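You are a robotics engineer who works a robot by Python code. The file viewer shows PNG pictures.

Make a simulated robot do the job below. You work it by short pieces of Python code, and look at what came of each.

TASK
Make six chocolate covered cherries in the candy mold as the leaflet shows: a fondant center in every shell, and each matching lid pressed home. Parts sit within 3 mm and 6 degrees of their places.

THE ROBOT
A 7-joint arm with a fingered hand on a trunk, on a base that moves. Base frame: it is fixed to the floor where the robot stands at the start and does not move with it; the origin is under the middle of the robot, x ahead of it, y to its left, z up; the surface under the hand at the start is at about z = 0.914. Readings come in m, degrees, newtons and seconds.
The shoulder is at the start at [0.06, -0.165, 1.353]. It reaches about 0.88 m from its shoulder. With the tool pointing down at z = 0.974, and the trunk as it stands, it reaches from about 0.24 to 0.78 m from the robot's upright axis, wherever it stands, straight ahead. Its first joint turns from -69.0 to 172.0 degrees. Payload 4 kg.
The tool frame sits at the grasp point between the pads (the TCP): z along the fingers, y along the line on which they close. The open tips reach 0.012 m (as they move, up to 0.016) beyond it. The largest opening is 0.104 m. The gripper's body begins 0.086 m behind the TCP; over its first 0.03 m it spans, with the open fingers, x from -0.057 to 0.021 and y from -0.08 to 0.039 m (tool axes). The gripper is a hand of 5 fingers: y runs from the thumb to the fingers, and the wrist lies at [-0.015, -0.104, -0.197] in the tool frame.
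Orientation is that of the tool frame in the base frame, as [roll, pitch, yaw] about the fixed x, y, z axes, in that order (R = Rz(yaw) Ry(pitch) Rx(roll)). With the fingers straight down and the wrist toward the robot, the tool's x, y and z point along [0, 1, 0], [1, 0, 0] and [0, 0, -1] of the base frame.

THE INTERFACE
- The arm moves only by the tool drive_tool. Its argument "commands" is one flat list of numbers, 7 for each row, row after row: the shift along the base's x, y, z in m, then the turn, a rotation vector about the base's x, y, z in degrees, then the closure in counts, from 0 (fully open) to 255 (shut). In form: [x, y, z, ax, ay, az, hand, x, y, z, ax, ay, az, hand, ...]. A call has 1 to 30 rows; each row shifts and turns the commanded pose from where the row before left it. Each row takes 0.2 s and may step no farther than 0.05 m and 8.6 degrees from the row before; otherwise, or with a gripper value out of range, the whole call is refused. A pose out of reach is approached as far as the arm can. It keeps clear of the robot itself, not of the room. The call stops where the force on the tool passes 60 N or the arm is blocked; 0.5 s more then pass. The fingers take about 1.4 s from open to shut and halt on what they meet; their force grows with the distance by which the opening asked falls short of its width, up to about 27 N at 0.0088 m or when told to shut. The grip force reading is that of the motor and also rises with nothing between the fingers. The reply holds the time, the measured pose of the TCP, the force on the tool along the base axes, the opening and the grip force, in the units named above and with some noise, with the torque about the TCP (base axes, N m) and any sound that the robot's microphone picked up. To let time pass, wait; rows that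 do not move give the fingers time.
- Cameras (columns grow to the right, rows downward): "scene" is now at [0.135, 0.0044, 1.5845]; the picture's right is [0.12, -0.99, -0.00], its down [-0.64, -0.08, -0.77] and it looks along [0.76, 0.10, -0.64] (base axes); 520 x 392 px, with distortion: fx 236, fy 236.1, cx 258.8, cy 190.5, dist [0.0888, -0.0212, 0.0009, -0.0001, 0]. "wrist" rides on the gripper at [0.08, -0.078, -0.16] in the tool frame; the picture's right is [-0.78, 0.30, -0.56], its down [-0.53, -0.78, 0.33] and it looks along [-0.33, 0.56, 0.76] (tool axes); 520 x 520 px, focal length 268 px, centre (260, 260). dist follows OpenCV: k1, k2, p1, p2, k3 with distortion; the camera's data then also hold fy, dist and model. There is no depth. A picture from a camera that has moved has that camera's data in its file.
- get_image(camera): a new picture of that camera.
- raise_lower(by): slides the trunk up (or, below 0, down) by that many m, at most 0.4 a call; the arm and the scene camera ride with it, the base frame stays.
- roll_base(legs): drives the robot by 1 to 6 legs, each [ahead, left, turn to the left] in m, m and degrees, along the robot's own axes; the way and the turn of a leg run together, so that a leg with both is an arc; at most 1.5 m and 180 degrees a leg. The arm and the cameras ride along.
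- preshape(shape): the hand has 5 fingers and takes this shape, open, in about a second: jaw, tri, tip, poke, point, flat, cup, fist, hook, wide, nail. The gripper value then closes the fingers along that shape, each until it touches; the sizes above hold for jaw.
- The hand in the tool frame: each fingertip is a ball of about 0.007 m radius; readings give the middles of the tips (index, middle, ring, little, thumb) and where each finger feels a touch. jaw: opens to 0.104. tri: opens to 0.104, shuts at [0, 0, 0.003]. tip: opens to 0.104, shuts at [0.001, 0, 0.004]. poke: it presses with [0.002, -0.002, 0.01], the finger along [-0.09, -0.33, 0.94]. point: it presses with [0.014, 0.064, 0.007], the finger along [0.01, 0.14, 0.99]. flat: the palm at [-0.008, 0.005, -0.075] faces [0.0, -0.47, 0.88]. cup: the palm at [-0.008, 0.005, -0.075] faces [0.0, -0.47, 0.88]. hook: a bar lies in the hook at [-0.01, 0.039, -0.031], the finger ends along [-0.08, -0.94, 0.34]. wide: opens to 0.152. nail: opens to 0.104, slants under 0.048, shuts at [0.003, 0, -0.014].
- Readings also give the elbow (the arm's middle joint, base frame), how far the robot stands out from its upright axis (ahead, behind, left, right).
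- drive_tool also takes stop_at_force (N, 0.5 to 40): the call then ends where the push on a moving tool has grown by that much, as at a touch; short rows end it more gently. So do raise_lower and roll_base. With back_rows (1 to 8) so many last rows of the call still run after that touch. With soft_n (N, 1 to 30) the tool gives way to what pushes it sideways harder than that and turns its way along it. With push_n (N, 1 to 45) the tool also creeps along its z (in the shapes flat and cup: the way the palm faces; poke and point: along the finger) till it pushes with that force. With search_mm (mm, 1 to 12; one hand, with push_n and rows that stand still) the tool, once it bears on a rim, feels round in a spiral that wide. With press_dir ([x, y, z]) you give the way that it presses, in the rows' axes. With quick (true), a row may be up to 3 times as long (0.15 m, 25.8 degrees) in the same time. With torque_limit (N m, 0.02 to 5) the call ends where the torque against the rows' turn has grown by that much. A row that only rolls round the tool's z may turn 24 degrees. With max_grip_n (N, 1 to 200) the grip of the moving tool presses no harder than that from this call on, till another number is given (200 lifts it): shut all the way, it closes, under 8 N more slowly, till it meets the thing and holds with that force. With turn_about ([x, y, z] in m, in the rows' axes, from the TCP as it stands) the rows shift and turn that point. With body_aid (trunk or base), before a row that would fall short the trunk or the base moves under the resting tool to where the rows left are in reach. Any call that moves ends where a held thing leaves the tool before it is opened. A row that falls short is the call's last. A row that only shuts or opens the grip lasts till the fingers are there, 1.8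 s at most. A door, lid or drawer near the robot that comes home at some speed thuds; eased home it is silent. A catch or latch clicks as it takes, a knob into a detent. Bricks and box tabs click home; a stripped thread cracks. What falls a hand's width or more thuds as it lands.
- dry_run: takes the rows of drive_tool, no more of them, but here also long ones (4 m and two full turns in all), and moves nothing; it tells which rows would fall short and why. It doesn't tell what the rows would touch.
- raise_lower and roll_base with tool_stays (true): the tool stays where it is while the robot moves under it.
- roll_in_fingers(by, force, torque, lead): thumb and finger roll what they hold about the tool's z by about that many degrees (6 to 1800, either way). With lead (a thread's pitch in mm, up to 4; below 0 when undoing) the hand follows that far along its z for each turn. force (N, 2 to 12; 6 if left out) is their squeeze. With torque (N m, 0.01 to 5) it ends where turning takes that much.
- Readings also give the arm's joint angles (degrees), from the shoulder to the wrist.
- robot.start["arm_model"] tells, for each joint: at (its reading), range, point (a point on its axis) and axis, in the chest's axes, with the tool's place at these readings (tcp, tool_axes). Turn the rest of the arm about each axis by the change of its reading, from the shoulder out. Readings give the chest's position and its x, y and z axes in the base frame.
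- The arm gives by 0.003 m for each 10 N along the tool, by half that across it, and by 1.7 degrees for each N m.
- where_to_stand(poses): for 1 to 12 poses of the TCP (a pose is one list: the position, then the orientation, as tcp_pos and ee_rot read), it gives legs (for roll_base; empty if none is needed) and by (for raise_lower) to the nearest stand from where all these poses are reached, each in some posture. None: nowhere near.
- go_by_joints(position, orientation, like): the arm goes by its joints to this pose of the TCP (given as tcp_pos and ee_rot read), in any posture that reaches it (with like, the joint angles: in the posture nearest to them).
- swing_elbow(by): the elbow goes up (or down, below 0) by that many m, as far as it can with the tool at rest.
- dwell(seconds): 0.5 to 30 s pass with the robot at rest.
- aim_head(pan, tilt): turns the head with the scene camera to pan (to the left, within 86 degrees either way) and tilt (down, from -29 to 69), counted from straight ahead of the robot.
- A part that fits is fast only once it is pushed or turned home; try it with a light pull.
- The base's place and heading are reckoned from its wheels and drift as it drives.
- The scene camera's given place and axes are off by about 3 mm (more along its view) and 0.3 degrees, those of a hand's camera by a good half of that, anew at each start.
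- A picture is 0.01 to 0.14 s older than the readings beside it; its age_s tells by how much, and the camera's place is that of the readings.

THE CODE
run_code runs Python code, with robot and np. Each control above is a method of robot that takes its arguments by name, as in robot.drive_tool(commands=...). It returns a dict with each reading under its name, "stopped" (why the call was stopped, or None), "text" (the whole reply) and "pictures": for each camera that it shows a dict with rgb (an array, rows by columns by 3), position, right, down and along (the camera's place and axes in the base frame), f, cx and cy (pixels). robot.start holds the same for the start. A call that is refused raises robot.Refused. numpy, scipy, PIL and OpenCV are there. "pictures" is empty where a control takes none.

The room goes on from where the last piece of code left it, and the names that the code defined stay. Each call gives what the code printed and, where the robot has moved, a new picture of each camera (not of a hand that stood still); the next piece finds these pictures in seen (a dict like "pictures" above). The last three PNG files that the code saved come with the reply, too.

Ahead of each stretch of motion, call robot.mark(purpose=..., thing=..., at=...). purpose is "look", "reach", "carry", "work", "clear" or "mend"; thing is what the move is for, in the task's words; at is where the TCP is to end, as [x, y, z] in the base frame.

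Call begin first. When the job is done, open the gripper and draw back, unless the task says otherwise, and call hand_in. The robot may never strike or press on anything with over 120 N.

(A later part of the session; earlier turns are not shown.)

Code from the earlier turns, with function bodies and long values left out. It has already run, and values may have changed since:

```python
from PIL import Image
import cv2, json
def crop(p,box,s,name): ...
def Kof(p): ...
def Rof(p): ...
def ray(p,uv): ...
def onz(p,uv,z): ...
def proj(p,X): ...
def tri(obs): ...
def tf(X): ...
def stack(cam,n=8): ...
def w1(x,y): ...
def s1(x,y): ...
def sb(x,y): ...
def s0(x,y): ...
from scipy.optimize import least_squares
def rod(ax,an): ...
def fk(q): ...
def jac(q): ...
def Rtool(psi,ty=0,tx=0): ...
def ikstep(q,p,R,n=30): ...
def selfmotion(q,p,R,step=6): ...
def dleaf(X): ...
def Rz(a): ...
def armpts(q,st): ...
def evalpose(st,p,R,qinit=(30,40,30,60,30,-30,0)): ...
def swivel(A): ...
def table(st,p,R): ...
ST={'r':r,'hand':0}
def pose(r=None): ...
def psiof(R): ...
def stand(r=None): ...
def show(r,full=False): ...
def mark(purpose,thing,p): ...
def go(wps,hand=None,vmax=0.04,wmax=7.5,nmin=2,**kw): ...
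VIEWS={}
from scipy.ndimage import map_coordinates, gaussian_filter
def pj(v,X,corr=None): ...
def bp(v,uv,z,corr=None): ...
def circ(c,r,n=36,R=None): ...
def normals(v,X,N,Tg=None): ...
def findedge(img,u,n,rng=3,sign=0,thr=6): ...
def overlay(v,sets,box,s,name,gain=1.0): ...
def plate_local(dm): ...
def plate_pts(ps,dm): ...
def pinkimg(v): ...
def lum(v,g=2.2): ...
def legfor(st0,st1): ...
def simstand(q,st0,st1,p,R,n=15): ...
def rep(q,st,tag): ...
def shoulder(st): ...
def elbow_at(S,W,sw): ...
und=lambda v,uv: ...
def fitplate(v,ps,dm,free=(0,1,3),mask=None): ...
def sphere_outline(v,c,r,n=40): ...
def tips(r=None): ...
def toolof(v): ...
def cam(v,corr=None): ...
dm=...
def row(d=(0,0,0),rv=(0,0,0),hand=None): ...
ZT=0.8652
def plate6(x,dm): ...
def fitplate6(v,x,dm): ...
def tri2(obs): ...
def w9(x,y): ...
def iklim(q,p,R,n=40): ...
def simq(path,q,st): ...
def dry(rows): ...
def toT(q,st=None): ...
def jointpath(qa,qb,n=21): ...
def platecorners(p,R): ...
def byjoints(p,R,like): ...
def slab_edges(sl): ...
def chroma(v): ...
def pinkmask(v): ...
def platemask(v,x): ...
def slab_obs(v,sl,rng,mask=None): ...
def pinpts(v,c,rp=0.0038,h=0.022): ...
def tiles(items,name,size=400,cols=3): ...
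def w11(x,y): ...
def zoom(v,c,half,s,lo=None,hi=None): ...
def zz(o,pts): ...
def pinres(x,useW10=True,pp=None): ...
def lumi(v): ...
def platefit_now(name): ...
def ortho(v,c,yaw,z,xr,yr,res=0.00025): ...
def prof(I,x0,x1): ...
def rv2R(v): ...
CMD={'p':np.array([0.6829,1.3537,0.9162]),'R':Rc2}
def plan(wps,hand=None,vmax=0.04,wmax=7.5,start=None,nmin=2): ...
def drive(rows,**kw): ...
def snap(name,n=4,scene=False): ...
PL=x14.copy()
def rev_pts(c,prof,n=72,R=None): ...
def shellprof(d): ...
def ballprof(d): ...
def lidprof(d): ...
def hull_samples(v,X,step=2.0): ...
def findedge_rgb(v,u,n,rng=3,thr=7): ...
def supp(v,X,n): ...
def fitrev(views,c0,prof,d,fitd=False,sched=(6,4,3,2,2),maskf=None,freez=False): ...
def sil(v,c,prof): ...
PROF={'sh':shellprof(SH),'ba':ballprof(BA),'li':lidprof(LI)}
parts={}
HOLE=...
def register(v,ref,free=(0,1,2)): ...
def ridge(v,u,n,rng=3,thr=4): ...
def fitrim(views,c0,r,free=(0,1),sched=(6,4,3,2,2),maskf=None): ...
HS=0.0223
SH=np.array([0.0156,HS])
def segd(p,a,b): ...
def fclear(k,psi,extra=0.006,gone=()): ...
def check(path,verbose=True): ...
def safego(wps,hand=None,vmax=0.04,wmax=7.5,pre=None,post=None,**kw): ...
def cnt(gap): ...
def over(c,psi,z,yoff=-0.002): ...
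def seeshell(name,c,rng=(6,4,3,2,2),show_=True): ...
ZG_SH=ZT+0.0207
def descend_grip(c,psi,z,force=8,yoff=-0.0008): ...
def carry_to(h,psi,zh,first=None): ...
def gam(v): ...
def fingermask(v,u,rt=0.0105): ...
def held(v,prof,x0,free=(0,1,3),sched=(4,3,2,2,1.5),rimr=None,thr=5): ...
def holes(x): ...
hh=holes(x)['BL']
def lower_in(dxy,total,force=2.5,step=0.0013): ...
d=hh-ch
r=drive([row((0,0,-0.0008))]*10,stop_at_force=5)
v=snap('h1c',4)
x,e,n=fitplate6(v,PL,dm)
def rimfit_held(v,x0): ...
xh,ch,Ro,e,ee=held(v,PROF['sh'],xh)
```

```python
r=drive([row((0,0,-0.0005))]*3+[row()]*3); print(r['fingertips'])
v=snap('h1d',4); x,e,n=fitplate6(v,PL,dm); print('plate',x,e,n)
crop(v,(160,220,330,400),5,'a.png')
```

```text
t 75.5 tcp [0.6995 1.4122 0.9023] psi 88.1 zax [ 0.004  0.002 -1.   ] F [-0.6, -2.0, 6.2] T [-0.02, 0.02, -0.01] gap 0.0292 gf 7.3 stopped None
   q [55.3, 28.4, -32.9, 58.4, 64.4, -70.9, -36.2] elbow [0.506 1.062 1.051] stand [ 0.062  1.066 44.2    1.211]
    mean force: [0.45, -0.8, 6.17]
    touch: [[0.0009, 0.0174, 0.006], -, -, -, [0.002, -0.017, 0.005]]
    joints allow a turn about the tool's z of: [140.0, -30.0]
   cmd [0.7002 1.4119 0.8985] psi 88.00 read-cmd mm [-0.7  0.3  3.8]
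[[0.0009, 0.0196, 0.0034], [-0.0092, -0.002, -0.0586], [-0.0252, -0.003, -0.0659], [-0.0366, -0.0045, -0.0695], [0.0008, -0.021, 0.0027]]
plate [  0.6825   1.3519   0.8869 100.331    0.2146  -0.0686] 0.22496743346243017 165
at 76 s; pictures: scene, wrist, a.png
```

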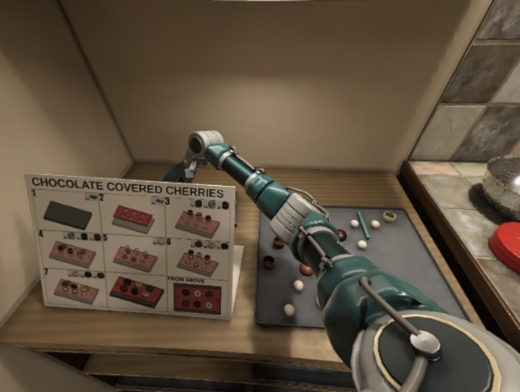

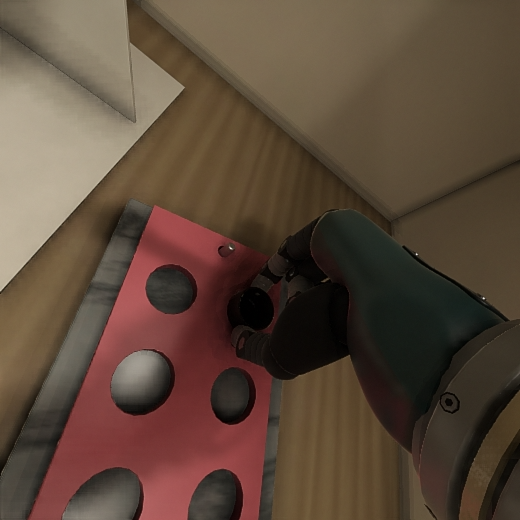

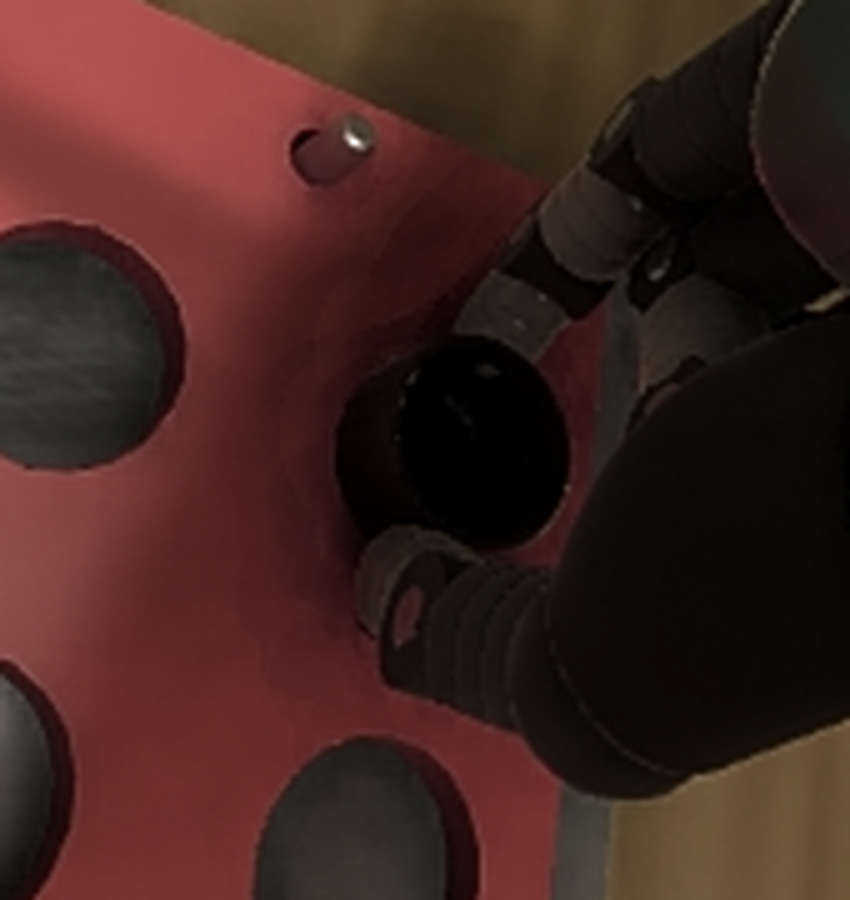

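```python
DONE=['shD1']
def release_and_reach(k,psi,gap,zlook,thing,via=None,open_gap=None,zg=None):
    p=CMD['p'].copy(); ps0=psiof(CMD['R']); c=parts[k]
    og=cnt(open_gap or gap)
    mark('clear',ST.get('thing',thing),p+[0,0,0.03])
    r=drive([row((0,0,0.0015),hand=og),row(hand=og)])
    print('   tips',r['fingertips'][0],r['fingertips'][4])
    p=CMD['p'].copy(); tgt=over(c,psi,zlook,-0.0008)
    w=[(p+[0,0,0.024],None),((0.675+0.3*(p[0]-0.675),min(1.19,p[1]-0.08),0.948),Rtool(0.85*ps0+0.15*psi))]
    if via is not None: w.append((via,Rtool(0.35*ps0+0.65*psi)))
    w+=[(tgt[0]+[0,0,0.0],tgt[1])]
    mark('reach',thing,np.r_[c[:2],zg or ZG_SH]); ST['thing']=thing
    return safego(w,hand=[og]+[cnt(gap)]*(len(w)-1),vmax=0.042)
ST['thing']='dark chocolate shell'
k='shW1'; psi=62; parts[k]=np.array([0.7086,0.7717,ZT])
rows,path=plan([(CMD['p']+[0,0,0.024],None),((0.68,1.19,0.948),Rtool(84)),((0.66,0.95,0.935),Rtool(71)),over(parts[k],psi,ZT+0.05)]); check(path); print(dry(rows))
r=release_and_reach(k,psi,0.044,ZT+0.05,'white chocolate shell',via=(0.66,0.95,0.935),open_gap=0.042)
v,c,_=seeshell('g2',parts[k])
```

```text
check: n 23 hand 0.138 cam 0.042 arm-axis 0.076 elbow zmin 1.05 q end [-36.  58.  62.  69.  92. -84. -66.] q2max 73
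every row is in reach
t 76.4 tcp [0.6993 1.4118 0.9022] psi 88.1 zax [ 0.002 -0.    -1.   ] F [0.0, -0.2, 4.8] T [0.02, 0.01, 0.01] gap 0.0351 gf 0.1 stopped None
   q [55.3, 28.5, -32.9, 58.5, 64.4, -71.0, -36.1] elbow [0.506 1.062 1.051] stand [ 0.062  1.067 44.2    1.211]
    touch: [[0.0034, 0.0254, 0.0124], -, -, -, [0.0043, -0.0271, 0.0119]]
    joints allow a turn about the tool's z of: [140.0, -30.0]
   cmd [0.7002 1.4119 0.9   ] psi 88.00 read-cmd mm [-0.9 -0.1  2.2]
   tips [0.0, 0.0226, 0.0025] [0.0002, -0.0231, 0.0027]
check: n 22 hand 0.141 cam 0.046 arm-axis 0.076 elbow zmin 1.05 q end [-36.  58.  62.  69.  92. -84. -66.] q2max 74
t 82.0 tcp [0.7087 0.773  0.915 ] psi 62.1 zax [-0.004  0.004 -1.   ] F [-0.8, -0.4, -0.1] T [-0.03, 0.0, -0.01] gap 0.0443 gf 0.0 stopped None
   q [-31.7, 56.0, 63.5, 71.0, 87.5, -87.1, -64.5] elbow [0.356 0.724 1.057] stand [ 0.062  1.062 44.2    1.212]
    joints allow a turn about the tool's z of: [220.0, -70.0]
   cmd [0.709  0.7724 0.9152] psi 62.00 read-cmd mm [-0.3  0.6 -0.2]
   now [-32.  56.  64.  71.  88. -87. -64.] elb [0.36 0.72 1.06] sw 53 clear 0.379
shell [0.7109 0.7708 0.8875] 0.18 60 | z free [0.7113 0.7709 0.8868] 0.18
at 82 s; pictures: scene, wrist, a.png
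```

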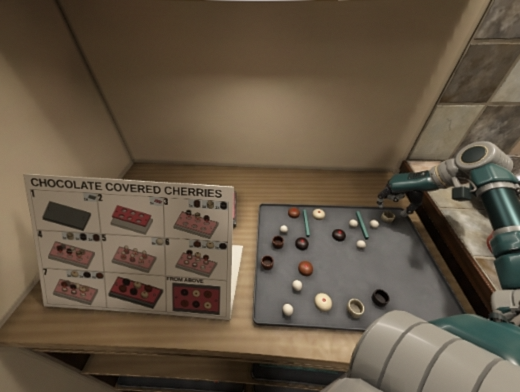

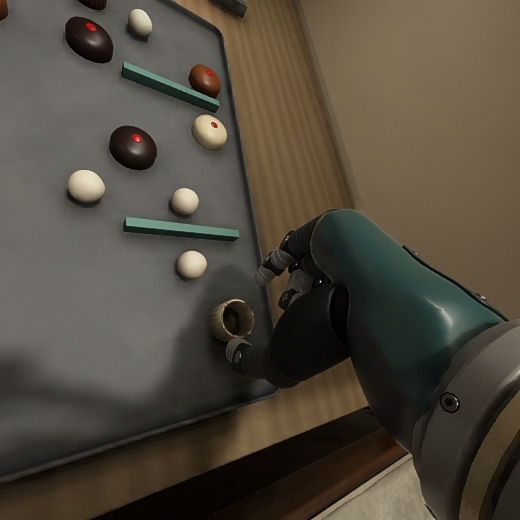

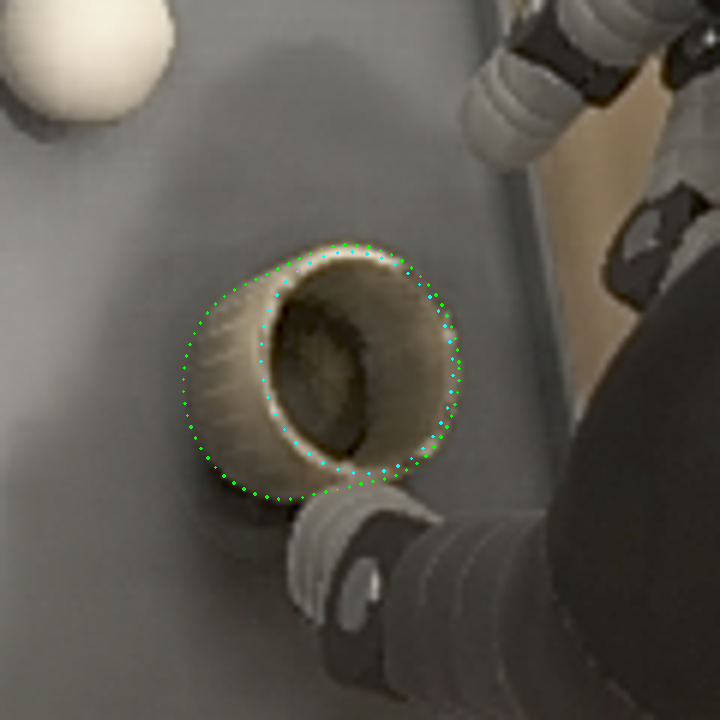

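```python
ZG_SH=ZT+0.0222
r=descend_grip(c,psi,ZG_SH)
assert 0.026<r['finger_gap']<0.032 and r['gripper_force']>5
DONE.append(k)
mark('carry','white chocolate shell',np.r_[HOLE['BM'][:2],0.9032])
r=carry_to(HOLE['BM']+[0,-0.0006,0],84,0.9185,first=(0.68,0.90,0.935)); print(r['fingertips'])
def hover_measure(name,hk,prof,x0,**kw):
    v=snap(name,6); x,e,n=fitplate6(v,PL,dm); print('plate',x,'%.2f'%e,n,'diff',((x-PL)[:3]*1000).round(1))
    for fr_ in ((0,1,2),(0,1,3)):
        xh,ch,Ro,e,ee=held(v,prof,x0,free=fr_,**kw); print('held',fr_,(xh[:3]*1000).round(2),xh[3:].round(1),'%.2f'%e,len(ee))
    hh=holes(x)[hk]; d=hh-ch; print('offset to hole mm',(d*1000).round(2))
    tiles([(v,[(hull_samples(v,rev_pts(ch,prof,R=Ro))[0],'lime'),(ee,'yellow'),(pj(v,circ(hh,dm[4],50)[0]),'cyan')],pj(v,ch+[0,0,0.005])[0],45,2.0)],'a.png',810,1)
    return v,x,xh,d
v,x,xh,d=hover_measure('h2','BM',PROF['sh'],[0,0,0.0222,0,0])
```

```text
t 83.8 tcp [0.7116 0.7725 0.8868] psi 62.1 zax [-0.003  0.006 -1.   ] F [-0.2, -0.2, 0.8] T [-0.03, -0.02, 0.02] gap 0.0443 gf 0.0 stopped None
   q [-29.9, 54.9, 60.1, 68.6, 87.0, -84.7, -67.2] elbow [0.36  0.727 1.05 ] stand [ 0.062  1.062 44.2    1.212]
    joints allow a turn about the tool's z of: [150.0, -70.0]
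   cmd [0.7112 0.7715 0.8874] psi 62.00 read-cmd mm [ 0.4  1.  -0.6]
t 85.7 tcp [0.7117 0.7726 0.8871] psi 62.1 zax [-0.003  0.006 -1.   ] F [0.2, 0.2, -0.1] T [0.0, -0.02, -0.02] gap 0.0276 gf 7.9 stopped None
   q [-29.9, 54.9, 60.1, 68.7, 87.0, -84.7, -67.2] elbow [0.36  0.727 1.05 ] stand [ 0.062  1.062 44.2    1.212]
    mean force: [-0.01, 0.07, 0.13]
    touch: [[-0.0007, 0.0145, 0.0039], -, -, -, [0.0012, -0.0168, 0.0027]]
    joints allow a turn about the tool's z of: [150.0, -70.0]
   cmd [0.7112 0.7715 0.8874] psi 62.00 read-cmd mm [ 0.4  1.1 -0.3]
[[-0.0002, 0.0195, 0.0041], [-0.0082, -0.0043, -0.0556], [-0.0247, -0.0063, -0.0629], [-0.036, -0.008, -0.0691], [-0.0008, -0.0228, 0.0036]]
check: n 24 hand 0.142 cam 0.047 arm-axis 0.108 elbow zmin 1.04 q end [ 51.  36. -30.  67.  67. -72. -32.] q2max 69
t 91.7 tcp [0.7118 1.357  0.9189] psi 83.8 zax [-0. -0. -1.] F [-0.4, 0.2, -0.7] T [0.0, -0.01, 0.01] gap 0.0252 gf 7.7 stopped None
   q [50.9, 36.5, -30.2, 68.6, 66.0, -73.1, -30.4] elbow [0.517 1.01  1.048] stand [ 0.062  1.065 44.2    1.21 ]
    touch: [[-0.0001, 0.0145, 0.0044], -, -, -, [0.0026, -0.0175, 0.0031]]
    joints allow a turn about the tool's z of: [160.0, -50.0]
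   cmd [0.7105 1.3574 0.9185] psi 84.00 read-cmd mm [ 1.3 -0.5  0.4]
   now [ 51.  36. -30.  69.  66. -73. -30.] elb [0.52 1.01 1.05] sw 47 clear 0.106
[[-0.0002, 0.0195, 0.0041], [-0.0077, -0.0028, -0.058], [-0.0243, -0.0049, -0.0663], [-0.0372, -0.0053, -0.0698], [0.0015, -0.0219, 0.0032]]
plate [  0.6812   1.3517   0.8903 100.3955   0.1564  -0.05  ] 0.18 217 diff [-0.8 -1.1  0.2]
held (0, 1, 2) [-3.07  2.62 30.36] [0. 0.] 0.25 53
held (0, 1, 3) [ 0.24 -1.22 22.2 ] [6.1 0. ] 0.19 52
offset to hole mm [-0.43  0.67 -5.94]
at 92 s; pictures: scene, wrist, a.png
```

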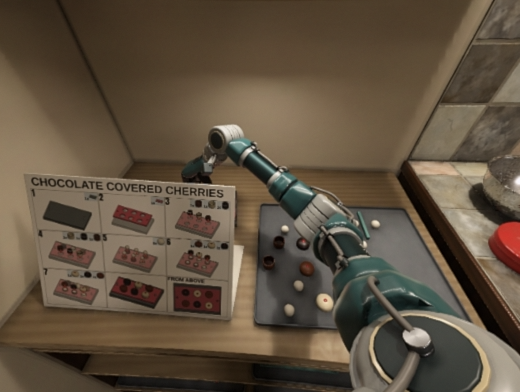

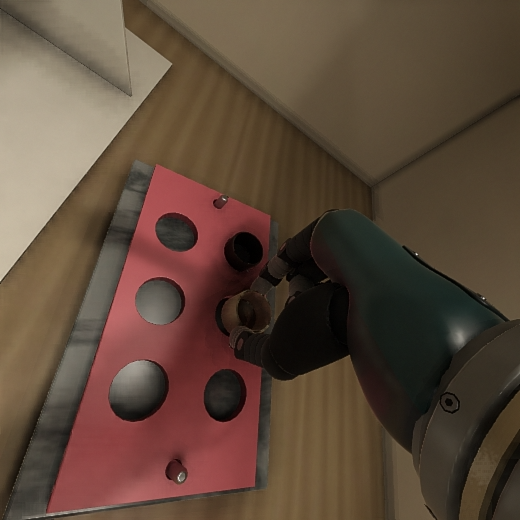

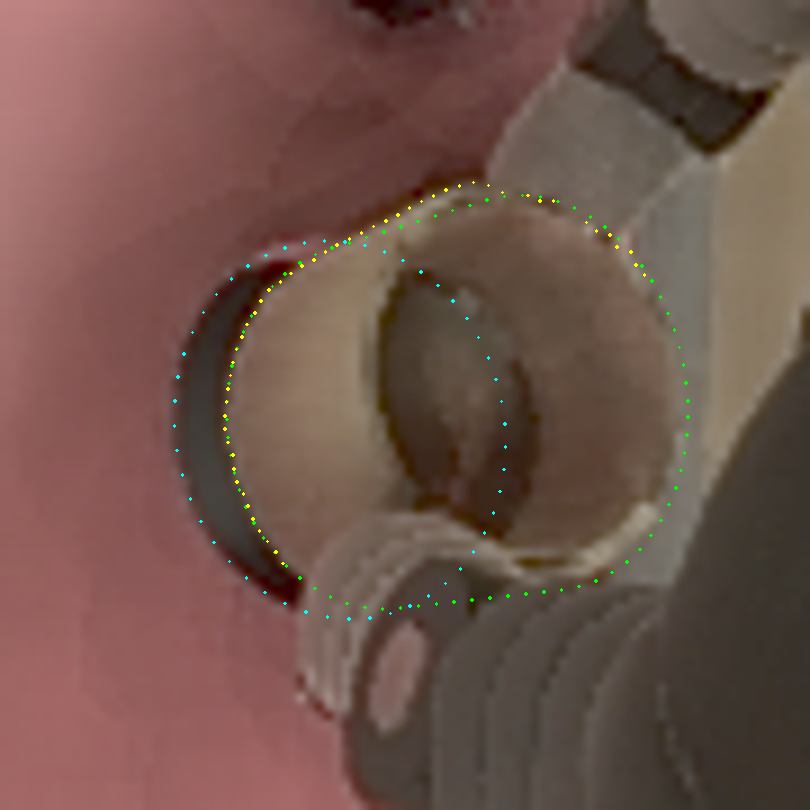

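```python
def fingermask(v,u,rt=0.0105):
    p,R=toolof(v); t=np.array(v['r']['fingertips'])[4]; m=np.zeros(len(u),bool)
    for s,yy,rr in ((0,0,0.009),(0.008,-0.002,0.010),(0.016,-0.005,0.0105),(0.026,-0.009,0.011),(0.036,-0.014,0.0115),(0.05,-0.020,0.013),(0.065,-0.024,0.018)):
        c=p+R@(t+[0,yy,-s]); uc=pj(v,c)[0]; m|=np.linalg.norm(u-uc,axis=1)<rr*267.7/((c-cam(v)[0])@cam(v)[1][:,2])
    return m
x1,ch,Ro,e,ee=held(v,PROF['sh'],[0.001,-0.0012,0.0222,0,0],free=(0,1),sched=(2,2,1.5)); print(x1*1000,e,len(ee),(holes(x)['BM']-ch)*1000)
x2,ch2,Ro2,e,ee=held(v,PROF['sh'],x1,free=(0,1,3),sched=(1.5,1.5)); print(x2[:3]*1000,x2[3:],e,len(ee),(holes(x)['BM']-ch2)*1000)
g=np.array([(a,b) for a in range(200,320,2) for b in range(270,390,2)],float)
hb=holes(x)['BL']
def seated(v,h,prof,H,z0,sched=(3,2,2)):
    """outline of the part above the plate; returns centre offset from the hole and top height over the plate"""
    xx=np.array([h[0],h[1],z0])
    for rng in sched:
        X=lambda y:rev_pts([y[0],y[1],h[2]+y[2]-H],prof); u,n=hull_samples(v,X(xx),1.5); e,ok=findedge_rgb(gam(v),u,n,rng,5); ok&=~fingermask(v,u)
        up=pj(v,h+[0,0,0.02])[0]-pj(v,h)[0]; ok&=(n@up)>-0.15*np.linalg.norm(up)
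        o=least_squares(lambda y:np.r_[(supp(v,X(y),n)-(e*n).sum(1))[ok],(y[:2]-h[:2])/0.0005*1.0],xx,loss='cauchy',f_scale=0.5,x_scale=1e-3); xx=o.x
    return (xx[:2]-h[:2])*1000,xx[2]*1000,np.median(np.abs(o.fun)),ok.sum()
print('BL',seated(v,hb,PROF['sh'],HS,0.0143))
tiles([(v,[(hull_samples(v,rev_pts(ch2,PROF['sh'],R=Ro2))[0],'lime'),(ee,'yellow'),(g[fingermask(v,g)],'red')],pj(v,ch+[0,0,0.005])[0],45,2.0),
       (v,[(pj(v,circ(hb+[0,0,0.0143],0.0156,40)[0]),'lime'),(pj(v,circ(hb,dm[4],40)[0]),'cyan')],pj(v,hb+[0,0,0.007])[0],30,2.6)],'a.png',720,2)
```

```text
[-0.2269 -0.9573 22.2     0.      0.    ] 0.31710761229432194 68 [-0.9196  0.4597 -5.935 ]
[-0.6383 -1.131  22.2   ] [-2.7249  0.    ] 0.22972606238772642 71 [-1.3101  0.6765 -5.9349]
BL (array([-0.0754,  1.2107]), np.float64(10.72077927139042), np.float64(0.1607626306535508), np.int64(57))
at 92 s; pictures: a.png
```

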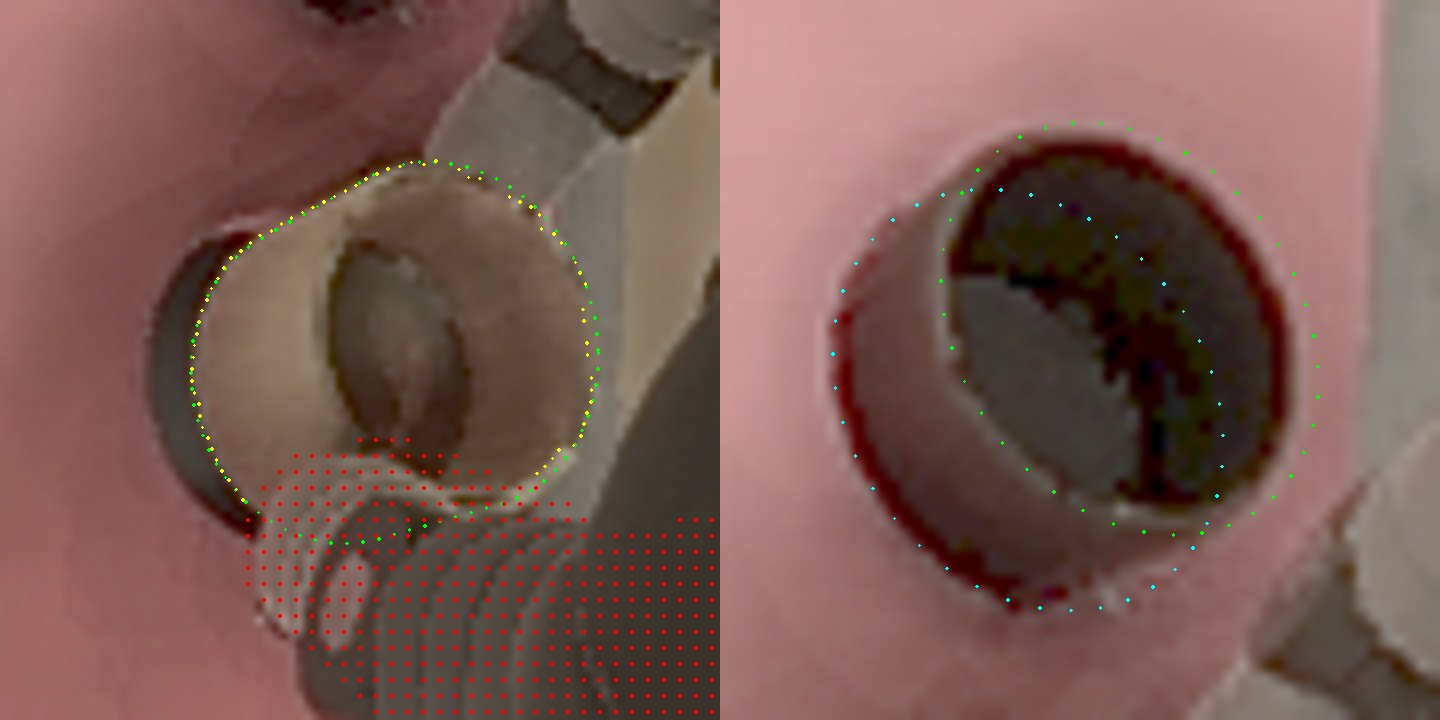

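```python
def ortho_pl(v,x,dz,xr,yr,res=0.00025):
    xs=np.arange(xr[0],xr[1],res); ys=np.arange(yr[0],yr[1],res); gx,gy=np.meshgrid(xs,ys); R=plate6(x,dm)[2]
    X=np.c_[gx.ravel(),gy.ravel(),0*gx.ravel()-dz]@R.T+x[:3]; uv=(pj(v,X)-0.5).astype(np.float32).reshape(len(ys),len(xs),2)
    return cv2.remap(v['rgbf'].astype(np.float32),uv[...,0],uv[...,1],cv2.INTER_CUBIC)
vv=[(n_,VIEWS[n_]) for n_ in ('W14','h1','h1c','h2')]; XX={n_:fitplate6(v_,PL,dm)[0] for n_,v_ in vv}
ims={n_:ortho_pl(v_,XX[n_],0.008,(-0.125,0.125),(0.05,0.082)) for n_,v_ in vv}
Image.fromarray(np.clip(np.vstack([ims[k_] for k_ in ims])*2,0,255).astype(np.uint8)).resize((1400,717)).save('a.png')
def prof1(I): g=np.log(I[52:84].mean((0,2))+3); return gaussian_filter(g,2)-gaussian_filter(g,20)
for n_ in ('h1','h1c','h2'):
    a_,b_=prof1(ims['W14']),prof1(ims[n_]); out=[]
    for x0,x1 in ((660,930),):
        sh=np.arange(-16,17); cc=[np.corrcoef(a_[x0:x1],b_[x0+s:x1+s])[0,1] for s in sh]; i=int(np.argmax(cc)); s=sh[i]+0.5*(cc[i-1]-cc[i+1])/(cc[i-1]-2*cc[i]+cc[i+1])
        def par(nn): R=plate6(XX[nn],dm)[2]; C=R.T@(cam(VIEWS[nn])[0]-XX[nn][:3]); return (0.07-C[0])/(C[2]+0.008)
        print(n_,'shift mm %.2f'%(s*0.25),'corr %.2f'%cc[i],'parallax',round(par('W14'),2),round(par(n_),2),'depth mm %.1f'%(8+s*0.25/(par('W14')-par(n_))))
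# wall depth in the empty holes
for n_ in ('W14','h2'):
    v_=VIEWS[n_]; C=cam(v_)[0]
    for hk in ('FL','BM','BR','FM'):
        if n_=='h2' and hk=='BM': continue
        c_=holes(XX[n_])[hk]; d_=(c_-C)[:2]; ang=np.arctan2(d_[1],d_[0])+np.radians(np.linspace(-25,25,15)); N=np.c_[np.cos(ang),np.sin(ang),0*ang]
        print(n_,hk,np.round([map_coordinates(v_['rgbf'][...,1],(pj(v_,c_+dm[4]*N-[0,0,t])-0.5).T[::-1],order=1).mean() for t in np.arange(-0.002,0.0131,0.001)]).astype(int))
```

```text
h1 shift mm 0.33 corr 0.97 parallax 0.72 0.36 depth mm 8.9
h1c shift mm 0.34 corr 0.96 parallax 0.72 0.4 depth mm 9.1
h2 shift mm 0.07 corr 0.98 parallax 0.72 0.61 depth mm 8.7
W14 FL [92 90 58 28 22 25 26 27 27 28 32 37 40 41 43 44]
W14 BM [49 48 43 39 38 39 38 37 36 37 40 45 49 52 54 54]
W14 BR [91 82 45 18 11 13 16 17 16 18 26 38 41 42 42 43]
W14 FM [70 62 37 15  7  9 10 10 10 13 22 31 34 34 35 36]
h2 FL [92 89 54 27 25 28 29 29 29 30 33 37 39 41 42 43]
h2 BR [60 51 25  7  8 10 10 10 10 11 16 22 24 24 25 25]
h2 FM [92 76 44 23 19 22 24 24 25 31 42 52 56 57 58 60]
at 92 s; pictures: a.png
```

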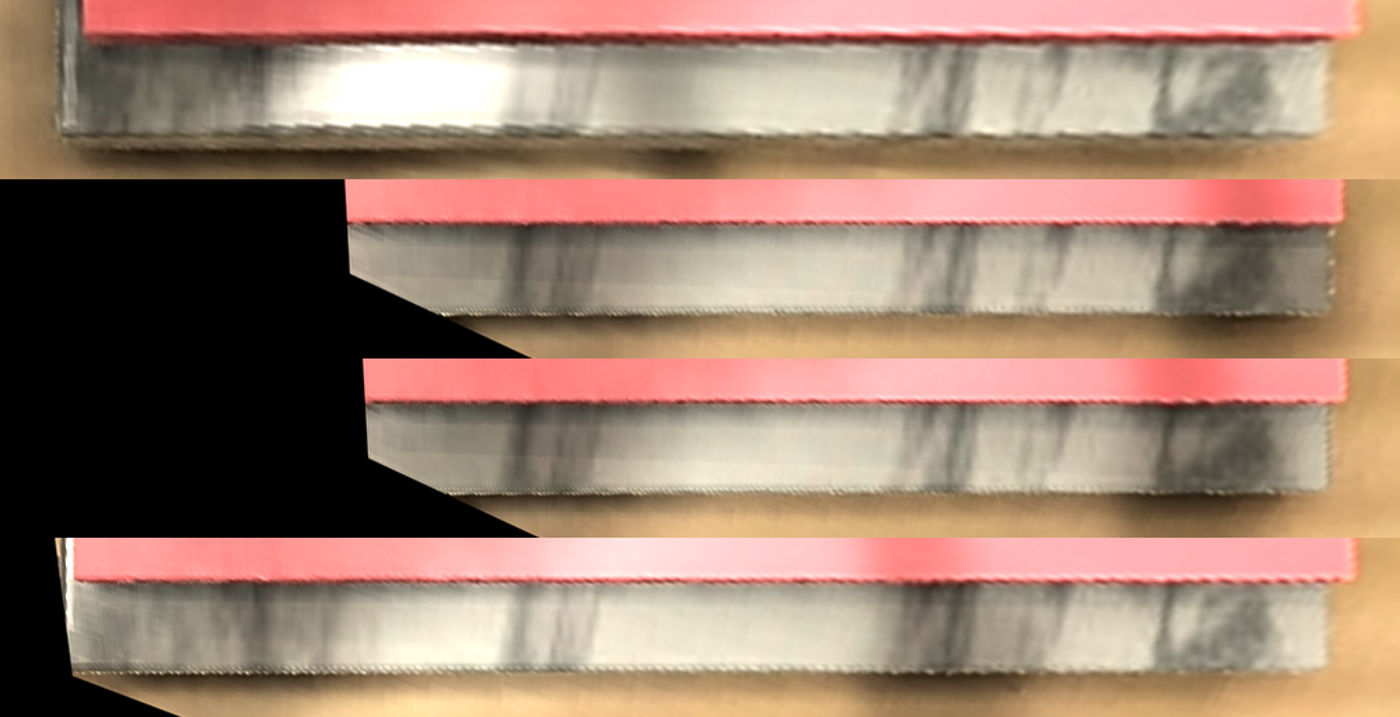

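```python
def resync(name,zref=0.8901):
    """after a force stop: commanded height from the plate in the picture and the force"""
    v=snap(name,4); x,e,n=fitplate6(v,PL,dm); F=ST['r'].get('mean force',ST['r']['force'])[2]
    ztrue=CMD['p'][2]+zref-x[2]; CMD['p'][2]=ztrue-max(F-0.3,0)*0.0005
    print('   plate',x,'%.2f'%e,'tcp over plate mm %.1f'%((ztrue-zref)*1000),'cmd z %.4f'%CMD['p'][2]); return v,x,ztrue-zref
r=lower_in((-0.0010,0.00055),0.0059+0.0088+0.003,force=5); print(r['fingertips'])
v,x,h=resync('h2b')
crop(v,(160,220,330,400),5,'a.png')
```

```text
t 95.0 tcp [0.7091 1.3574 0.9036] psi 83.8 zax [ 0.     0.002 -1.   ] F [-0.5, -0.7, 3.9] T [-0.01, 0.02, 0.02] gap 0.0277 gf 8.2 stopped None
   q [49.6, 36.0, -30.2, 67.9, 65.7, -71.4, -31.3] elbow [0.509 1.01  1.041] stand [ 0.062  1.065 44.2    1.21 ]
    touch: [[0.0001, 0.0138, 0.0042], -, -, -, [0.0015, -0.0167, 0.0029]]
    joints allow a turn about the tool's z of: [160.0, -50.0]
   cmd [0.7095 1.358  0.9008] psi 84.00 read-cmd mm [-0.4 -0.5  2.8]
[[0.0007, 0.0178, 0.0045], [-0.0077, -0.0028, -0.058], [-0.0243, -0.0049, -0.0663], [-0.0372, -0.0053, -0.0698], [-0.0002, -0.0227, 0.0025]]
   plate [  0.682    1.3517   0.8879 100.3808   0.1165   0.0309] 0.19 tcp over plate mm 12.9 cmd z 0.9012
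at 95 s; pictures: scene, wrist, a.png
```

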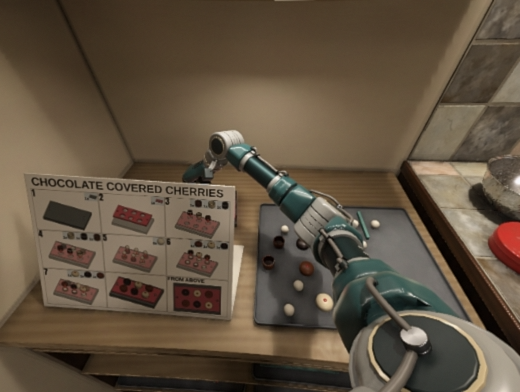

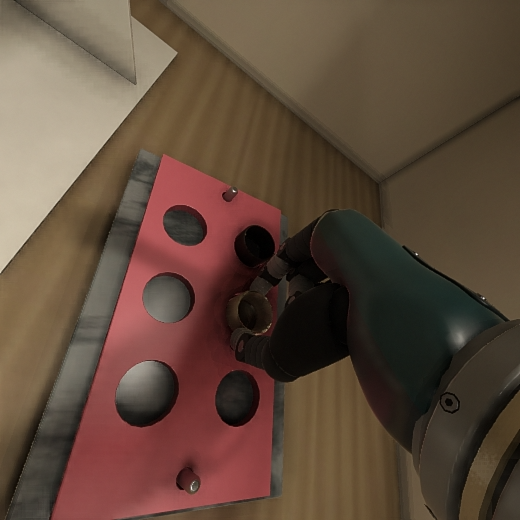

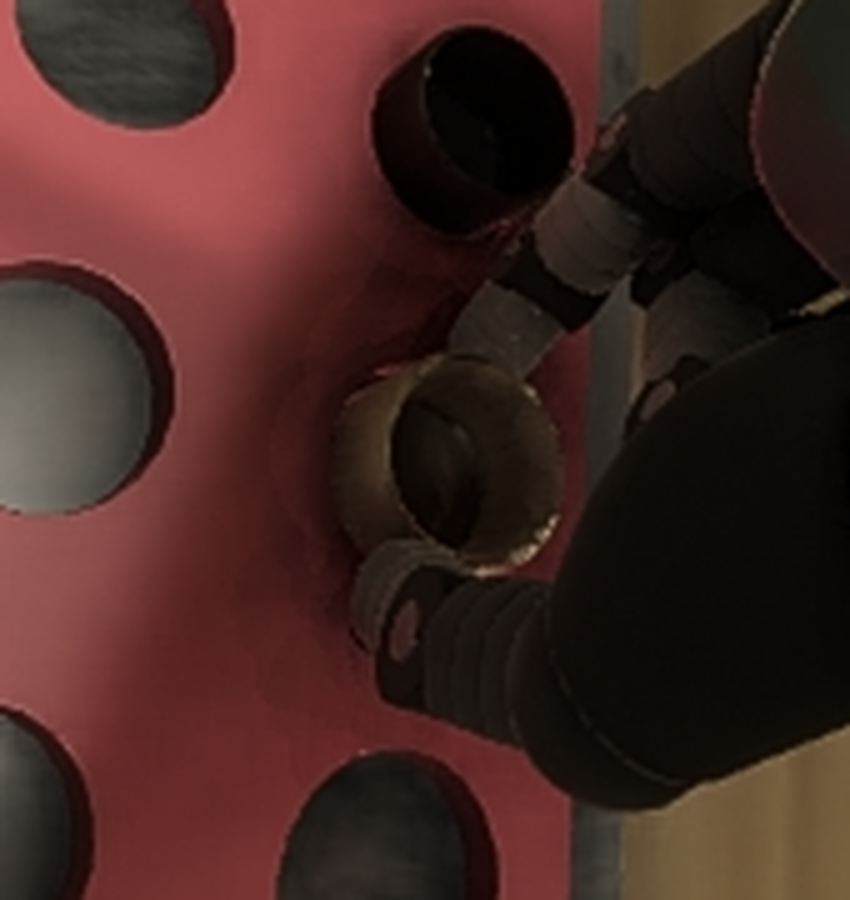

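```python
def release_and_reach(k,psi,gap,zlook,thing,via=None,open_gap=None,zg=None,up=0.002):
    p=CMD['p'].copy(); ps0=psiof(CMD['R']); c=parts[k]; og=cnt(open_gap or gap)
    mark('clear',ST.get('thing',thing),p+[0,0,0.03])
    r=drive([row((0,0,up),hand=og),row(hand=og),row(hand=og)])
    print('   tips',r['fingertips'][0],r['fingertips'][4])
    p=CMD['p'].copy(); tgt=over(c,psi,zlook,-0.0008)
    w=[(p+[0,0,0.024],None),((0.675+0.3*(p[0]-0.675),min(1.19,p[1]-0.08),0.948),Rtool(0.85*ps0+0.15*psi))]
    if via is not None: w.append((via,Rtool(0.35*ps0+0.65*psi)))
    w+=[tgt]
    mark('reach',thing,np.r_[c[:2],zg or ZG_SH]); ST['thing']=thing
    return safego(w,hand=[og]+[cnt(gap)]*(len(w)-1),vmax=0.042)
k='shM1'; psi=72
r=release_and_reach(k,psi,0.044,ZT+0.05,'milk chocolate shell',via=(0.61,1.115,0.935),open_gap=0.042)
v,c,_=seeshell('g3',parts[k])
```

```text
t 96.1 tcp [0.7092 1.3575 0.9034] psi 83.9 zax [-0.002 -0.002 -1.   ] F [0.9, 0.1, 0.0] T [0.02, 0.01, 0.0] gap 0.0407 gf 0.1 stopped None
   q [49.6, 36.1, -30.2, 67.9, 65.7, -71.6, -31.3] elbow [0.509 1.01  1.041] stand [ 0.062  1.066 44.2    1.21 ]
    mean force: [-0.15, 0.04, 0.5]
    joints allow a turn about the tool's z of: [160.0, -50.0]
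   cmd [0.7095 1.358  0.9032] psi 84.00 read-cmd mm [-0.3 -0.4  0.2]
   tips [0.0, 0.0282, 0.0033] [-0.0004, -0.0299, 0.0027]
check: n 12 hand 0.101 cam 0.050 arm-axis 0.107 elbow zmin 1.05 q end [-33.  63.  31. 121.  77. -61. -14.] q2max 74
t 99.6 tcp [0.5764 1.0969 0.9146] psi 72.2 zax [-0.003 -0.003 -1.   ] F [-0.6, -0.5, 0.4] T [0.04, -0.02, -0.03] gap 0.0447 gf 0.0 stopped None
   q [-26.7, 58.5, 28.3, 122.0, 73.5, -66.8, -14.3] elbow [0.378 0.735 1.053] stand [ 0.06   1.062 44.2    1.213]
    joints allow a turn about the tool's z of: [90.0, -180.0]
   cmd [0.5788 1.097  0.9152] psi 72.00 read-cmd mm [-2.4 -0.2 -0.6]
   now [-27.  58.  28. 122.  74. -67. -14.] elb [0.38 0.74 1.06] sw 67 clear 0.201
shell [0.5825 1.098  0.8875] 0.57 50 | z free [0.5765 1.096  0.8974] 0.52
at 100 s; pictures: scene, wrist, a.png
```

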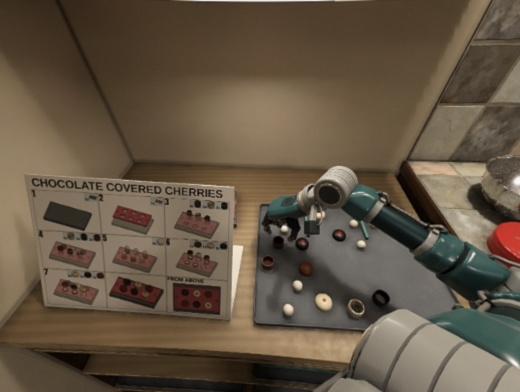

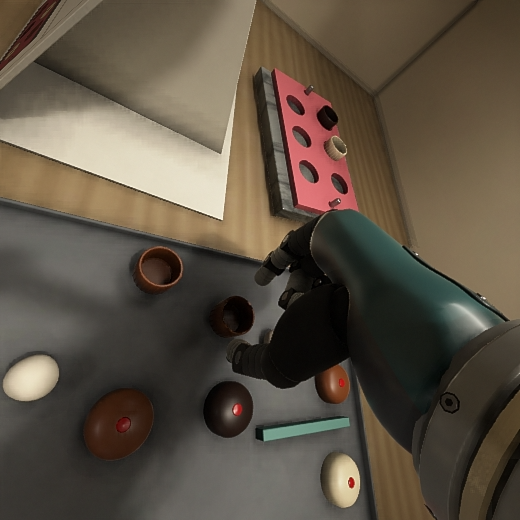

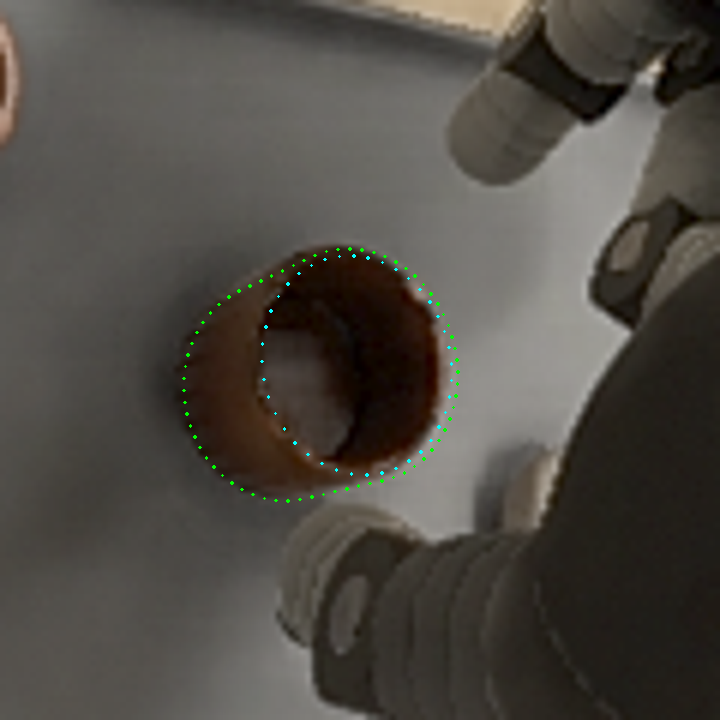

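```python
def silfit(v,c,prof,sched=(3,2,2,1.5),thr=5):
    c=np.array(c,float)
    for rng in sched:
        u,n=hull_samples(v,rev_pts(c,prof),1.5); e,ok=findedge_rgb(gam(v),u,n,rng,thr); ok&=~fingermask(v,u); e=e[ok];n=n[ok]
        o=least_squares(lambda y:supp(v,rev_pts(np.r_[y,c[2]],prof),n)-(e*n).sum(1),c[:2],loss='cauchy',f_scale=1.0 if rng>3 else 0.5,x_scale=1e-3); c[:2]=o.x
    return c,np.median(np.abs(o.fun)),e
c2,e,ee=silfit(v,c,PROF['sh']); print(c,c2,e,len(ee))
assert np.linalg.norm(c2-c)<0.002
r=descend_grip((c+2*c2)/3,psi,ZG_SH)
assert 0.025<r['finger_gap']<0.032 and r['gripper_force']>5
DONE.append(k)
HOLE=holes(np.r_[0.6817,1.3517,0.8901,100.37,0,0])
mark('carry','milk chocolate shell',np.r_[HOLE['BR'][:2],0.9032])
r=carry_to(HOLE['BR'],78,0.9195); print(r['fingertips'])
def hover_measure(name,hk,prof,z0,tilt=True):
    v=snap(name,6); x,e,n=fitplate6(v,PL,dm); print('plate',x,'%.2f'%e,n,'diff',((x-PL)[:3]*1000).round(1))
    t=np.array(ST['r']['fingertips']); y0=(t[0,1]+t[4,1])/2
    x1,ch1,Ro,e,ee=held(v,prof,[0,y0,z0,0,0],free=(0,1),sched=(3,2,2,1.5)); hh=holes(x)[hk]
    print('held',(x1[:3]*1000).round(2),'%.2f'%e,len(ee),'offset mm',((hh-ch1)*1000).round(2),'tips mid y %.1f'%(y0*1000))
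    x2,ch,Ro,e,ee=held(v,prof,x1,free=(0,1,3),sched=(1.5,1.5)); print('held',(x2[:3]*1000).round(2),x2[3:].round(1),'%.2f'%e,len(ee),'offset mm',((hh-ch)*1000).round(2))
    tiles([(v,[(hull_samples(v,rev_pts(ch,prof,R=Ro))[0],'lime'),(ee,'yellow'),(pj(v,circ(hh,dm[4],50)[0]),'cyan')],pj(v,ch+[0,0,0.005])[0],45,2.0)],'a.png',810,1)
    return v,x,x2,hh-(ch+ch1)/2
v,x,xh,d=hover_measure('h3','BR',PROF['sh'],0.0222)
```

```text
[0.5825 1.098  0.8652] [0.5809 1.0981 0.8652] 0.45392632086361573 88
t 101.3 tcp [0.5825 1.0977 0.8864] psi 72.2 zax [-0.003 -0.003 -1.   ] F [-0.1, -0.5, -0.1] T [0.0, 0.01, -0.01] gap 0.0447 gf 0.1 stopped None
   q [-25.8, 57.4, 23.8, 119.4, 71.4, -63.5, -16.3] elbow [0.381 0.738 1.044] stand [ 0.06   1.062 44.2    1.213]
    joints allow a turn about the tool's z of: [90.0, -180.0]
   cmd [0.5817 1.0988 0.8874] psi 72.00 read-cmd mm [ 0.8 -1.2 -1. ]
t 103.2 tcp [0.5825 1.0978 0.8866] psi 72.2 zax [-0.002 -0.001 -1.   ] F [0.3, -0.3, 0.8] T [0.0, 0.02, -0.02] gap 0.0287 gf 7.8 stopped None
   q [-25.8, 57.4, 23.8, 119.4, 71.4, -63.5, -16.3] elbow [0.381 0.738 1.044] stand [ 0.06   1.062 44.2    1.213]
    mean force: [0.19, -0.12, 0.11]
    touch: [[-0.0001, 0.0146, 0.004], -, -, -, [0.0011, -0.0163, 0.0031]]
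    joints allow a turn about the tool's z of: [90.0, -180.0]
   cmd [0.5817 1.0988 0.8874] psi 72.00 read-cmd mm [ 0.8 -1.1 -0.8]
[[0.0, 0.019, 0.0044], [-0.0077, -0.0025, -0.0565], [-0.0257, -0.0073, -0.0628], [-0.0366, -0.007, -0.0691], [-0.0002, -0.0236, 0.0032]]
check: n 13 hand 0.104 cam 0.056 arm-axis 0.137 elbow zmin 1.05 q end [ 45.  44. -28.  75.  68. -71. -26.] q2max 70
t 106.8 tcp [0.7188 1.3024 0.9192] psi 77.9 zax [ 0.002  0.001 -1.   ] F [-0.2, -0.4, -0.6] T [-0.04, -0.01, -0.04] gap 0.0267 gf 8.0 stopped None
   q [44.1, 43.4, -26.0, 76.5, 66.3, -72.2, -25.2] elbow [0.51  0.958 1.044] stand [ 0.062  1.066 44.2    1.212]
    touch: [[0.0009, 0.014, 0.0039], -, -, -, [0.001, -0.0174, 0.0037]]
    joints allow a turn about the tool's z of: [120.0, -60.0]
   cmd [0.7202 1.302  0.9195] psi 78.00 read-cmd mm [-1.4  0.3 -0.3]
   now [ 44.  43. -26.  76.  66. -72. -25.] elb [0.51 0.96 1.04] sw 50 clear 0.132
[[0.0, 0.019, 0.0044], [-0.0079, -0.0018, -0.0581], [-0.0243, -0.0037, -0.0662], [-0.0373, -0.0052, -0.0715], [-0.0002, -0.0236, 0.0032]]
plate [  0.6815   1.3508   0.8916 100.3606   0.1146   0.0424] 0.14 208 diff [-0.5 -2.   1.5]
held [ 1.75 -1.35 22.2 ] 0.33 84 offset mm [ 1.79 -0.01 -5.83] tips mid y -2.3
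held [ 1.21 -1.51 22.2 ] [-2.3  0. ] 0.27 83 offset mm [ 1.28  0.27 -5.83]
at 107 s; pictures: scene, wrist, a.png
```

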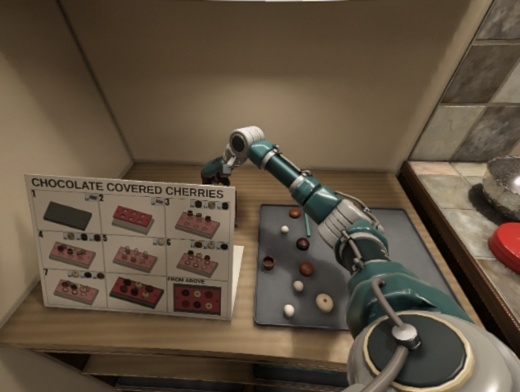

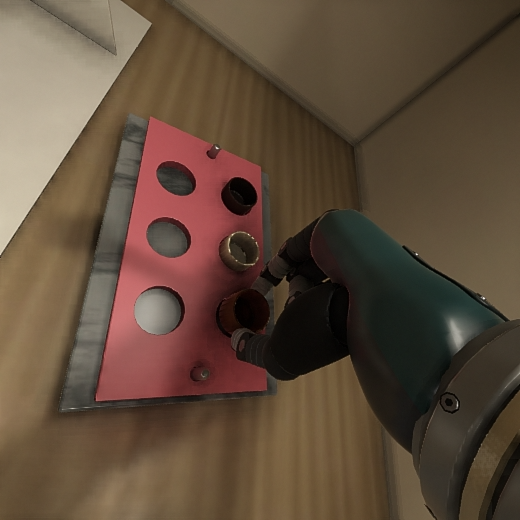

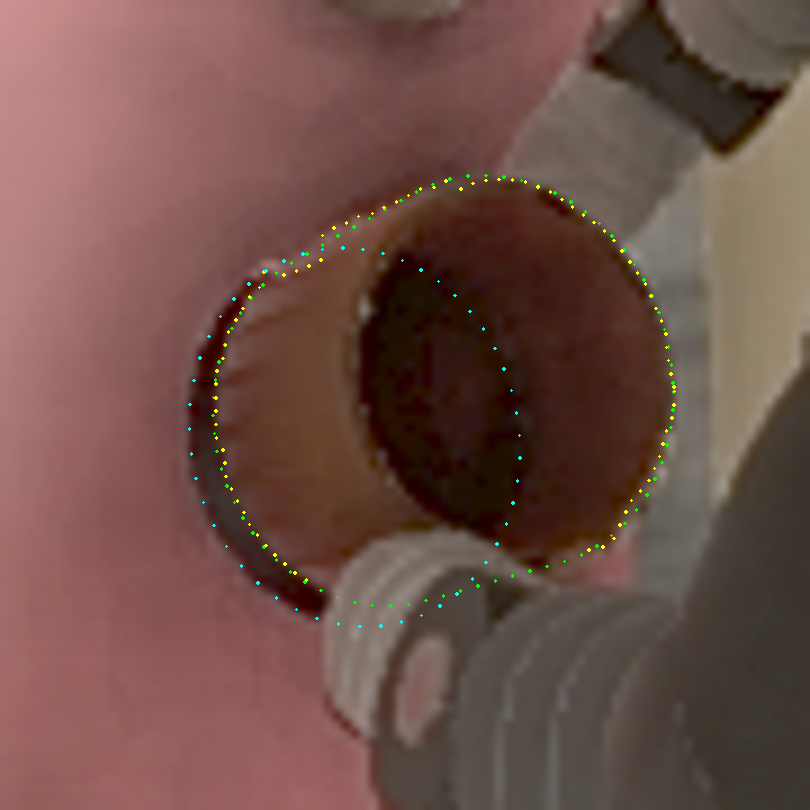

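```python
r=lower_in((0.0016,0.0005),0.0063+0.0088+0.003,force=5); print(r['fingertips'])
v,x,h=resync('h3b')
crop(v,(160,220,330,400),5,'a.png')
```

```text
t 110.3 tcp [0.7215 1.3012 0.9021] psi 77.9 zax [ 0.002  0.001 -1.   ] F [-1.1, -2.0, 3.4] T [0.01, 0.01, -0.01] gap 0.0264 gf 8.0 stopped None
   q [43.1, 42.8, -26.1, 75.0, 66.0, -70.4, -26.5] elbow [0.505 0.962 1.036] stand [ 0.061  1.066 44.2    1.211]
    touch: [[0.0006, 0.016, 0.0037], -, -, -, [0.0013, -0.0169, 0.0029]]
    joints allow a turn about the tool's z of: [170.0, -60.0]
   cmd [0.7218 1.3025 0.9014] psi 78.00 read-cmd mm [-0.3 -1.4  0.7]
[[0.0, 0.019, 0.0044], [-0.0079, -0.0018, -0.0581], [-0.0243, -0.0037, -0.0662], [-0.0373, -0.0052, -0.0715], [-0.001, -0.0223, 0.0031]]
   plate [  0.6818   1.352    0.8886 100.3414   0.0765   0.073 ] 0.12 tcp over plate mm 12.8 cmd z 0.9013
at 110 s; pictures: scene, wrist, a.png
```

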